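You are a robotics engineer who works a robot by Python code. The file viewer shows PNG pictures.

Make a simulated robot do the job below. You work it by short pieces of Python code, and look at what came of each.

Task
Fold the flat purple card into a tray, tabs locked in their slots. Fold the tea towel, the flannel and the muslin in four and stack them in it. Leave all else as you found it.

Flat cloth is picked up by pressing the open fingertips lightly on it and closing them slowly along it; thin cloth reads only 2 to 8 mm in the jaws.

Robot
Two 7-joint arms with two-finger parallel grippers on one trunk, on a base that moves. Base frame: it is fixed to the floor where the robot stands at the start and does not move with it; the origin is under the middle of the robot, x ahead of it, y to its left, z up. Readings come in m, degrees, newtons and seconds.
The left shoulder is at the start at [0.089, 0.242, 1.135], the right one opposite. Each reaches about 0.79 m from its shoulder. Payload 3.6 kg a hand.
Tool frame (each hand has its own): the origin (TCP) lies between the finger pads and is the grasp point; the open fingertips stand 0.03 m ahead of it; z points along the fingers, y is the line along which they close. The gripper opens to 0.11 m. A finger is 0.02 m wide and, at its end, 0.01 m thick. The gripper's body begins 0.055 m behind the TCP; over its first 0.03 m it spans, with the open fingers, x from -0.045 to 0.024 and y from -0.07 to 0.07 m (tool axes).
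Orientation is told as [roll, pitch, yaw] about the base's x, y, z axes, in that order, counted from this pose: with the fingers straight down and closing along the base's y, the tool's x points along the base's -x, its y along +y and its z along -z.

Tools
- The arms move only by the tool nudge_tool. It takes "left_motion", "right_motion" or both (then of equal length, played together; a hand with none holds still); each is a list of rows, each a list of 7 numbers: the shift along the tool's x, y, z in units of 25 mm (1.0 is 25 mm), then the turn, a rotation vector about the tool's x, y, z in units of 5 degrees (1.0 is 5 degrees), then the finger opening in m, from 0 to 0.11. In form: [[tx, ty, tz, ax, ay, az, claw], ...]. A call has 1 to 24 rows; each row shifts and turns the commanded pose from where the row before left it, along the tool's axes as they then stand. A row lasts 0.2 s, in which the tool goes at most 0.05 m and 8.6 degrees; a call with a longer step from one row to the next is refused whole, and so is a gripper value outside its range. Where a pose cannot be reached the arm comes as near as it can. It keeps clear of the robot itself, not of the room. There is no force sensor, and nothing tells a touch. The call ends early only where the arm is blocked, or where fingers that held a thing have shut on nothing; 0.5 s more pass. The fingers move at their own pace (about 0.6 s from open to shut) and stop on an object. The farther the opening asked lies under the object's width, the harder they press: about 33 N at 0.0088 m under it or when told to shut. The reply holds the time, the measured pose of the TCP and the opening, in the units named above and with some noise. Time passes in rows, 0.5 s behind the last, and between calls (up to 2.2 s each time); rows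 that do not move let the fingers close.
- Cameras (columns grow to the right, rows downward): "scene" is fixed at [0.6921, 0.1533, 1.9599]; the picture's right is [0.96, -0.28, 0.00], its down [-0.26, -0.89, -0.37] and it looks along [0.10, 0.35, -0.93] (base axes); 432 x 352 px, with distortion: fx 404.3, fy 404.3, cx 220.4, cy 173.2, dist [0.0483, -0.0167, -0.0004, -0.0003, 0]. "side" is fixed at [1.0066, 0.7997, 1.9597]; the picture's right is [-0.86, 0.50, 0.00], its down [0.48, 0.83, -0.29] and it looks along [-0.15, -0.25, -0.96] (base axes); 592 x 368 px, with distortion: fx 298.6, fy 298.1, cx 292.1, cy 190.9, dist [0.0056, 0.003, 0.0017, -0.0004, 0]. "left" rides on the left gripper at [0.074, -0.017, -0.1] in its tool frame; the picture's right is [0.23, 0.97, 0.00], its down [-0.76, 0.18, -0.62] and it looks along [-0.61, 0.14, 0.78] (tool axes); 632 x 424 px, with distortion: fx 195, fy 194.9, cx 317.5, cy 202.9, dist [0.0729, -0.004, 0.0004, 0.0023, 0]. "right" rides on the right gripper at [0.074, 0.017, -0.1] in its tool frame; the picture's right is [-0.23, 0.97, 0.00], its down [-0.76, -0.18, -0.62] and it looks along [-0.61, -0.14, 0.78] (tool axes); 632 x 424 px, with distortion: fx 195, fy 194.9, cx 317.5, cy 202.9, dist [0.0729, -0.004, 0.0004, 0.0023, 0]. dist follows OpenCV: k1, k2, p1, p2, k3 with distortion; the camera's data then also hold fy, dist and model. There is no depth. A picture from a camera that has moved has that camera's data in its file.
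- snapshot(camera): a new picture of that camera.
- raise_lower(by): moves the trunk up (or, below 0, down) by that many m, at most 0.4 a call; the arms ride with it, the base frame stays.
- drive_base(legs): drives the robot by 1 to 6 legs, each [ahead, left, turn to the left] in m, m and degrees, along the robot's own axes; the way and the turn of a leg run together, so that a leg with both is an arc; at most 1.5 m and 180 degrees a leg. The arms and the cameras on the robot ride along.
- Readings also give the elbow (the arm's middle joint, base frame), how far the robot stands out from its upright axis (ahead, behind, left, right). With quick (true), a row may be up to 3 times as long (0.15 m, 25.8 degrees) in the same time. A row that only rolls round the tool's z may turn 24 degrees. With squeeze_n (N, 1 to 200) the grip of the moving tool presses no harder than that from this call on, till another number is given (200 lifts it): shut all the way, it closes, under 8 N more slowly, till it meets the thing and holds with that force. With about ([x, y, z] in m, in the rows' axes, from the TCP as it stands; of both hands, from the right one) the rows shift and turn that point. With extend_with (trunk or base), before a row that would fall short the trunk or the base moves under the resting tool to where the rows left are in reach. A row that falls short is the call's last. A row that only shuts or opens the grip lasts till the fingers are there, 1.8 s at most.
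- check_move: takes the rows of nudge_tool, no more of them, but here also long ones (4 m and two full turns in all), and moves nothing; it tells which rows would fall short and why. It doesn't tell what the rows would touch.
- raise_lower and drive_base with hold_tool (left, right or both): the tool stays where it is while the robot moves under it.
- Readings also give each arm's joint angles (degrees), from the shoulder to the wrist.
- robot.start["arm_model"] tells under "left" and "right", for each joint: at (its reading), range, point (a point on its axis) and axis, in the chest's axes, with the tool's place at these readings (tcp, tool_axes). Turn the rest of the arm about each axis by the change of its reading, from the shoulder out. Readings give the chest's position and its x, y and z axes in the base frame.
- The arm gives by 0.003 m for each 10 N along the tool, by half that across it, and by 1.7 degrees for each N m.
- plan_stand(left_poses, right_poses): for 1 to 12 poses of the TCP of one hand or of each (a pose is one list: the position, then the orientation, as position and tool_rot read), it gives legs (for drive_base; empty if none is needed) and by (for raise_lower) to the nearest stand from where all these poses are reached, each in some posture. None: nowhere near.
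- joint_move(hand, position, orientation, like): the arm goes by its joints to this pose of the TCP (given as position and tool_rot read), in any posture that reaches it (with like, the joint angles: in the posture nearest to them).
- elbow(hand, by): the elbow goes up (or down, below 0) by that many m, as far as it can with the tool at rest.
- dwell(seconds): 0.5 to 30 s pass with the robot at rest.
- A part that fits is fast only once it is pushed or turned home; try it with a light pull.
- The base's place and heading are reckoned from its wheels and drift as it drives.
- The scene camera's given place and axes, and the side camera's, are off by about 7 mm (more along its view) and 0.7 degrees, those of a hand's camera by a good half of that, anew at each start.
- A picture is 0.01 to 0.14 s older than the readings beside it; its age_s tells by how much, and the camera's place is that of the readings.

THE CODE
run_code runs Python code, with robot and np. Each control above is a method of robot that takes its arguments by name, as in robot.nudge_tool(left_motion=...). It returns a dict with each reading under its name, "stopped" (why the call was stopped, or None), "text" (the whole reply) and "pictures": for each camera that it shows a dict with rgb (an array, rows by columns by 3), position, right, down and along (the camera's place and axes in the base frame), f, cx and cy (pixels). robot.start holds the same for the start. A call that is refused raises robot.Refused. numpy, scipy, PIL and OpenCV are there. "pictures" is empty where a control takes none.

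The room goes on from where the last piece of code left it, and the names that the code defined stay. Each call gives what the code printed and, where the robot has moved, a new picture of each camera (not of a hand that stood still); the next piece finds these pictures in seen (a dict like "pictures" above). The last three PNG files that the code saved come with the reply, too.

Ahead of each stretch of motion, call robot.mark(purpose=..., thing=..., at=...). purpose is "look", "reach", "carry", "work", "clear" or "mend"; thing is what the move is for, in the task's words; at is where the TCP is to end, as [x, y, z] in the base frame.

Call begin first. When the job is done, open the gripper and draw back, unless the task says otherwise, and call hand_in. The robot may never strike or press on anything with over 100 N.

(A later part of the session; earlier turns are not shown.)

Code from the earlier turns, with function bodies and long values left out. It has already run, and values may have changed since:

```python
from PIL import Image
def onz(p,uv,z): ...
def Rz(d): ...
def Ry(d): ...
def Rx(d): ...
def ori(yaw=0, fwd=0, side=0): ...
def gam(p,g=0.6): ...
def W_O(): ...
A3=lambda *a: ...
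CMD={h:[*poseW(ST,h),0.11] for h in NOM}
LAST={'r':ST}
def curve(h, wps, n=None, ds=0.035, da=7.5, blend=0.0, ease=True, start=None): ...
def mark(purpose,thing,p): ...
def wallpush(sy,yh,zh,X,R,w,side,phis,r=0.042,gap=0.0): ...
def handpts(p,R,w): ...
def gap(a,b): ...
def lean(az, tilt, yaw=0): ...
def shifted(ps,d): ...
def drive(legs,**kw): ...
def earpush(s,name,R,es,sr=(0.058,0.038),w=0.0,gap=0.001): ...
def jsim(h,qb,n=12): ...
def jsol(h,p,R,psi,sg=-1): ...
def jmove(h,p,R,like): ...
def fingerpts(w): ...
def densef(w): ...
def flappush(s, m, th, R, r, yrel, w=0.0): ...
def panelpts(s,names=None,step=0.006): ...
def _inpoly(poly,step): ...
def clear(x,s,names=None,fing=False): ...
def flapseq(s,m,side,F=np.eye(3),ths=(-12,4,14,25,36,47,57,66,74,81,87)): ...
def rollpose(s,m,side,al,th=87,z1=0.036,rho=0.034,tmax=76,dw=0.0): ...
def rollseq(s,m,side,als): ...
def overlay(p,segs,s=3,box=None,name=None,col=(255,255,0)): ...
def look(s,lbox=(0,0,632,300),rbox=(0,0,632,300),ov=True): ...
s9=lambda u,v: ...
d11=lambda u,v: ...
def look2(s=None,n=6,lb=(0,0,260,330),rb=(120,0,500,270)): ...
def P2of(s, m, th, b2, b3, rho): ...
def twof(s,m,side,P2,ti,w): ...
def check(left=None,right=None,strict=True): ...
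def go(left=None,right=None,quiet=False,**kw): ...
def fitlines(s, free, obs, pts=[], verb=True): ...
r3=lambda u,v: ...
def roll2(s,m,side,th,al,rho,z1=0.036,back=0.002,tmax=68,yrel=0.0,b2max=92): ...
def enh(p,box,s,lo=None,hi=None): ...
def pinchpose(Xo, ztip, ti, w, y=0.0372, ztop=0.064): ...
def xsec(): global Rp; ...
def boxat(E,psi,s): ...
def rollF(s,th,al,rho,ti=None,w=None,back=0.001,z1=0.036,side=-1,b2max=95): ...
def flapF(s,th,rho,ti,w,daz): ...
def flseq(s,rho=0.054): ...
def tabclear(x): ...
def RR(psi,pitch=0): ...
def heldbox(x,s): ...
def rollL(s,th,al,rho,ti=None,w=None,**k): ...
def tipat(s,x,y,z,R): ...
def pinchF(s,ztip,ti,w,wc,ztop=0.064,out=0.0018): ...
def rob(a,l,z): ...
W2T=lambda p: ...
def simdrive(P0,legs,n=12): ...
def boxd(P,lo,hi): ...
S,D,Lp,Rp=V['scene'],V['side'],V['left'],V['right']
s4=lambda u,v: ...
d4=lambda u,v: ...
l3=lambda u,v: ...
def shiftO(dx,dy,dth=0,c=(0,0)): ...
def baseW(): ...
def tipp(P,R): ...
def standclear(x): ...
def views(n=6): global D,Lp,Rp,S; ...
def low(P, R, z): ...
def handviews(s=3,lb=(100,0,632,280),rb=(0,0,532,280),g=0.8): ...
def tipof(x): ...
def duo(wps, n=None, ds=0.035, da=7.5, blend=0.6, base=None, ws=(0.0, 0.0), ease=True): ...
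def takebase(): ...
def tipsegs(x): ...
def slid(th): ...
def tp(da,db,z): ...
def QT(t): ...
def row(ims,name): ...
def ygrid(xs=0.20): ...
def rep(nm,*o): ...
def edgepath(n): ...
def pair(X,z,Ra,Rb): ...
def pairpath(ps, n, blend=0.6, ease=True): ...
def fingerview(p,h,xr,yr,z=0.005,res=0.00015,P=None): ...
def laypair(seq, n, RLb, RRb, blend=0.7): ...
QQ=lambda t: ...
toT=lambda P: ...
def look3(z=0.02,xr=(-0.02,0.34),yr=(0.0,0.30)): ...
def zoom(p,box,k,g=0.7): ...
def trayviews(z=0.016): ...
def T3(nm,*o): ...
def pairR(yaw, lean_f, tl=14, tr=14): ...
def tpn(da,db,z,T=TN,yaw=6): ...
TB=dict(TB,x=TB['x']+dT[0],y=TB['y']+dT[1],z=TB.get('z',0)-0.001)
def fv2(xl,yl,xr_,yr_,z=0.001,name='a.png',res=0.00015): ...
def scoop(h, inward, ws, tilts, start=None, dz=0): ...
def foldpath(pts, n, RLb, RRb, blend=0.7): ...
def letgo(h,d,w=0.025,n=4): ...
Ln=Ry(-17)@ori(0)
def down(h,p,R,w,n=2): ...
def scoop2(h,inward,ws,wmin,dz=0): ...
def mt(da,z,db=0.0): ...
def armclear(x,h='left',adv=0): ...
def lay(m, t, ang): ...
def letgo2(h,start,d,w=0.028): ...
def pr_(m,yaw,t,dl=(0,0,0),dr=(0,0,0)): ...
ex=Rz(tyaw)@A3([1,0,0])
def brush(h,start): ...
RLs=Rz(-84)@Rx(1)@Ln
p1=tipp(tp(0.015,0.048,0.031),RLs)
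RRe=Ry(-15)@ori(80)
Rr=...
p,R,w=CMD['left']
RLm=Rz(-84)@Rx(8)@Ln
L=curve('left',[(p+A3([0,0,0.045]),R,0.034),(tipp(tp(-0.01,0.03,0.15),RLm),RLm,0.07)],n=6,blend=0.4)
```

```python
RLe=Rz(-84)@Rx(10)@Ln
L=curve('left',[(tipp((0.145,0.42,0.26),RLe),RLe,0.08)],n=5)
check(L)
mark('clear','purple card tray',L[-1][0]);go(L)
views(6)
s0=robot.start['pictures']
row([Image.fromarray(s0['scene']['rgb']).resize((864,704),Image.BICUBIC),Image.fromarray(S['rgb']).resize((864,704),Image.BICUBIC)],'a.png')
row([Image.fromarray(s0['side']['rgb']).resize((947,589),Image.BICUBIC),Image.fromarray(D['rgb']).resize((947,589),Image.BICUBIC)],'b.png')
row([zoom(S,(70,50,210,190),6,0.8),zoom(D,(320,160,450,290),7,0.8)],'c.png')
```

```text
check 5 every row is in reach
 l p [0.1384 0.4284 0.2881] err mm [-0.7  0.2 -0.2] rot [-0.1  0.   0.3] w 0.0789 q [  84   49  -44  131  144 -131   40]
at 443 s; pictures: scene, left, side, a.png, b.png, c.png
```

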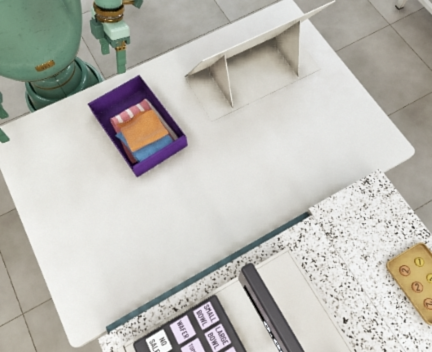

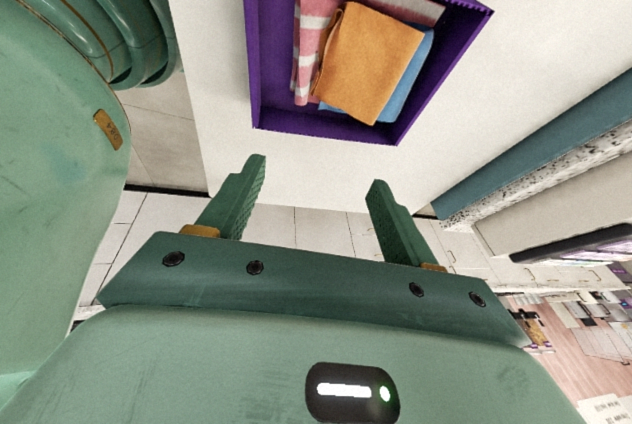

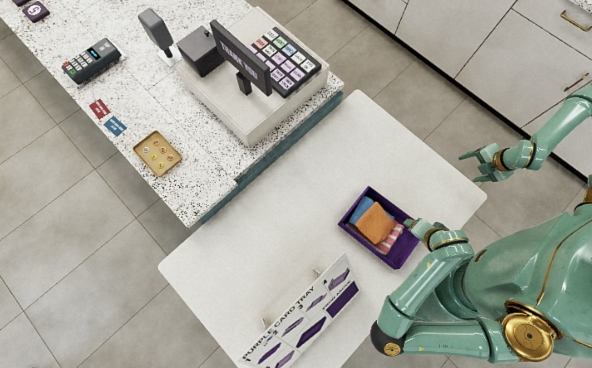

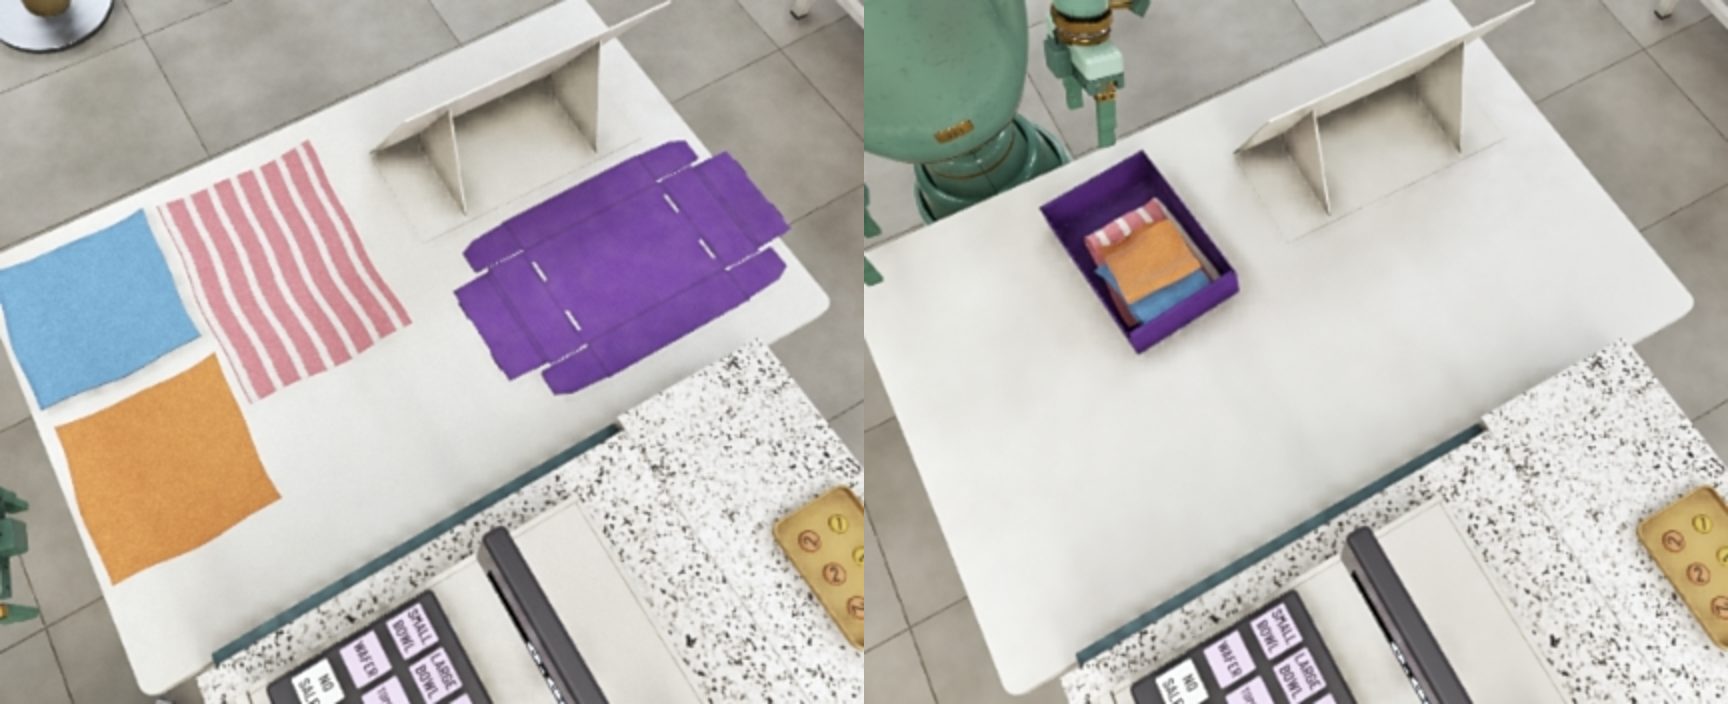

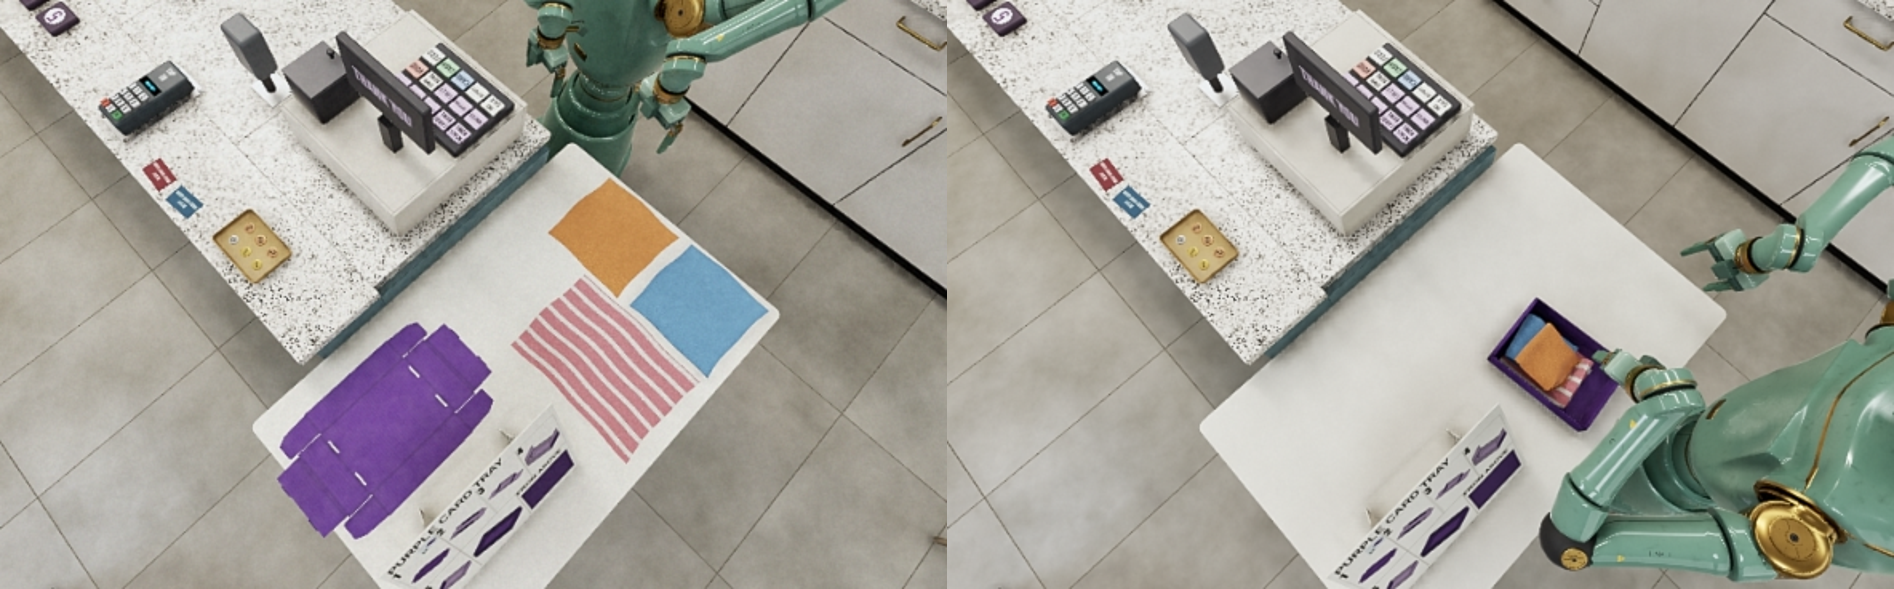

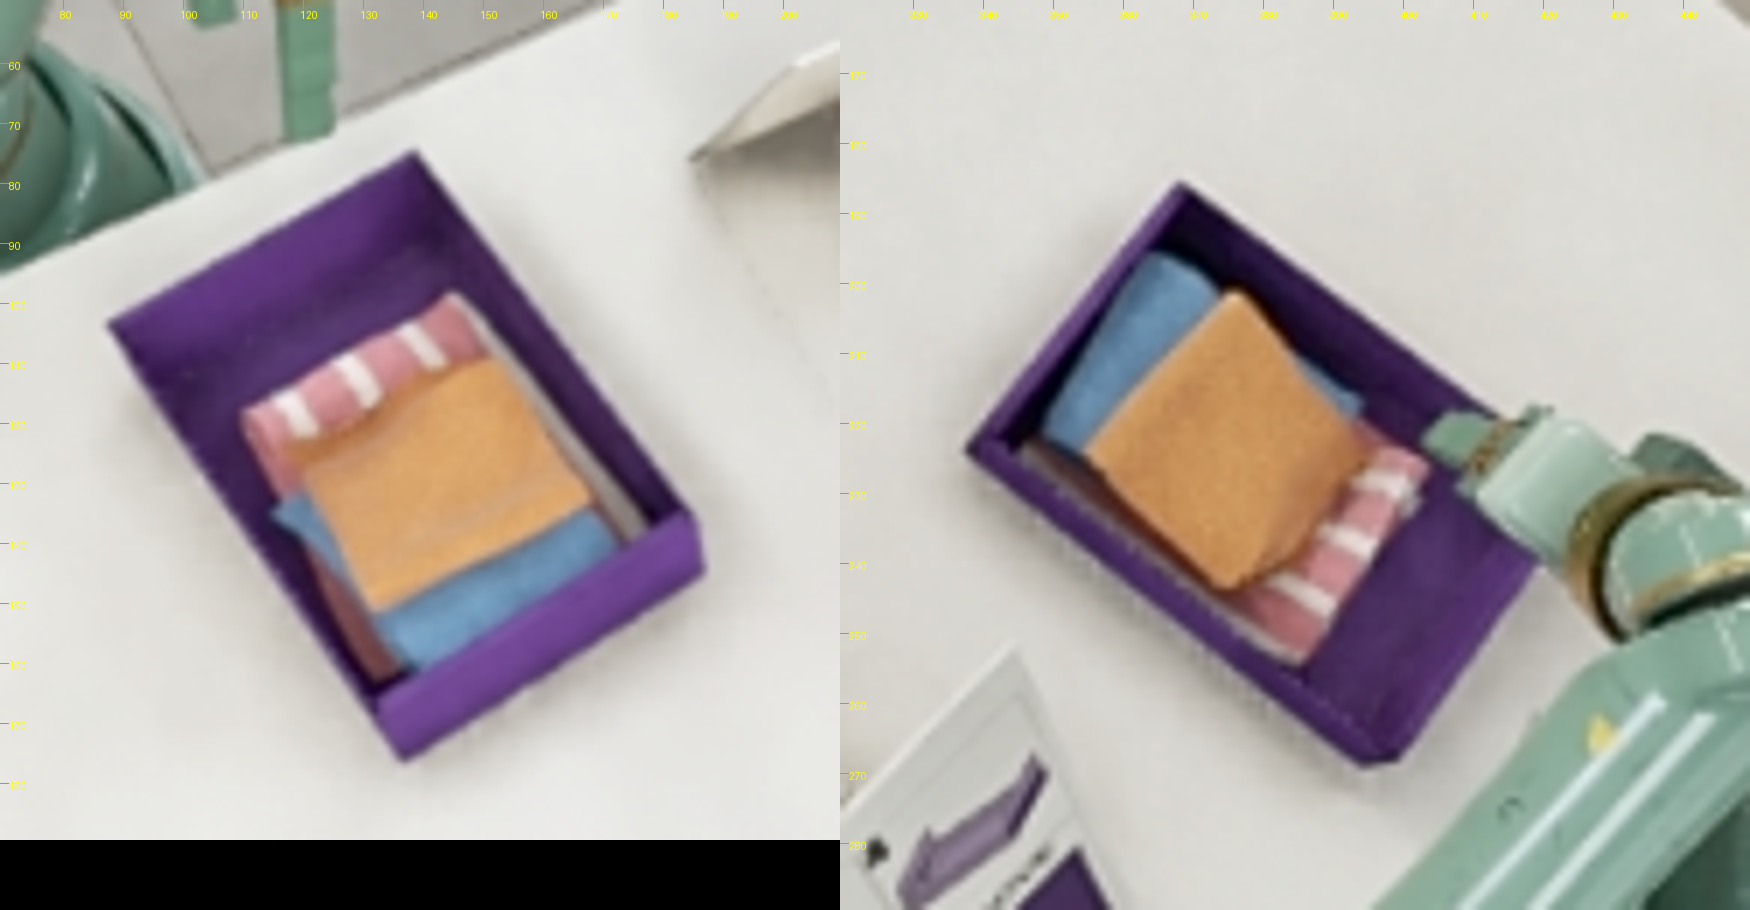

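```python
zf=(W_O()@A3([0,0,0,1]))[2];print('floor z',zf)
for uv in((25,10),(25,27),(0,22),(55,3)): print(uv,onz(S,uv,zf).round(3))
b=LAST['r']['robot x, y, heading'];print((W_O()@A3([b[0],b[1],0,1]))[:3].round(3),LAST['r']['stands out'])
print(LAST['r']['left_gripper_width'],LAST['r']['right_gripper_width'])
row([Image.fromarray(gam(Lp,0.8)['rgb']).resize((948,636),Image.BICUBIC),Image.fromarray(gam(Rp,0.8)['rgb']).resize((948,636),Image.BICUBIC)],'b.png')
```

```text
floor z -0.799
(25, 10) [-1.3    0.212 -0.799]
(25, 27) [-1.178  0.168 -0.799]
(0, 22) [-1.282  0.053 -0.799]
(55, 3) [-1.266  0.388 -0.799]
[-0.256  0.243 -0.799] [0.46, 0.31, 0.54, 0.5]
0.0789 0.0807
at 443 s; pictures: b.png
```

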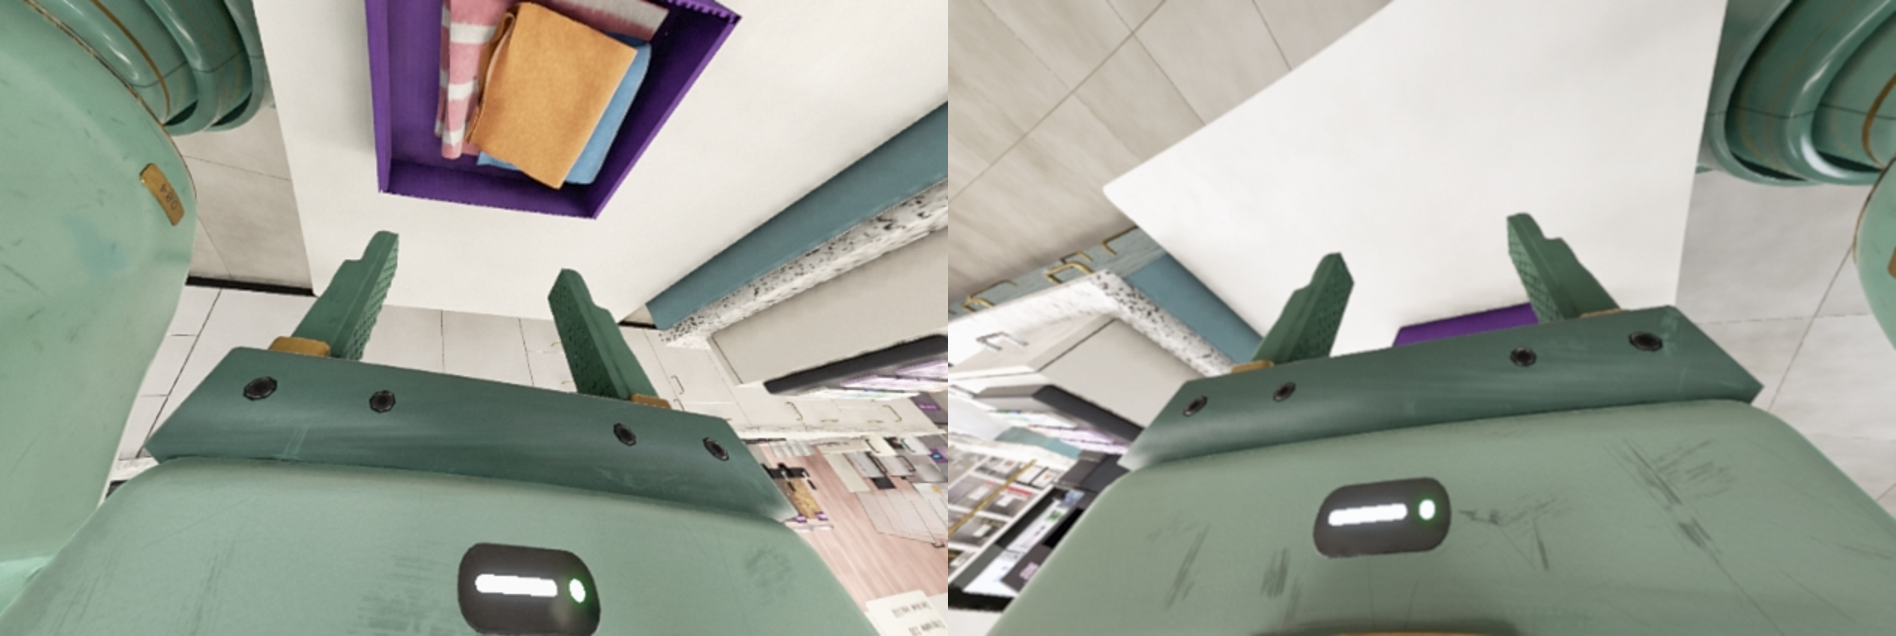

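Request:
hand_in()

```text
Handed in.
```

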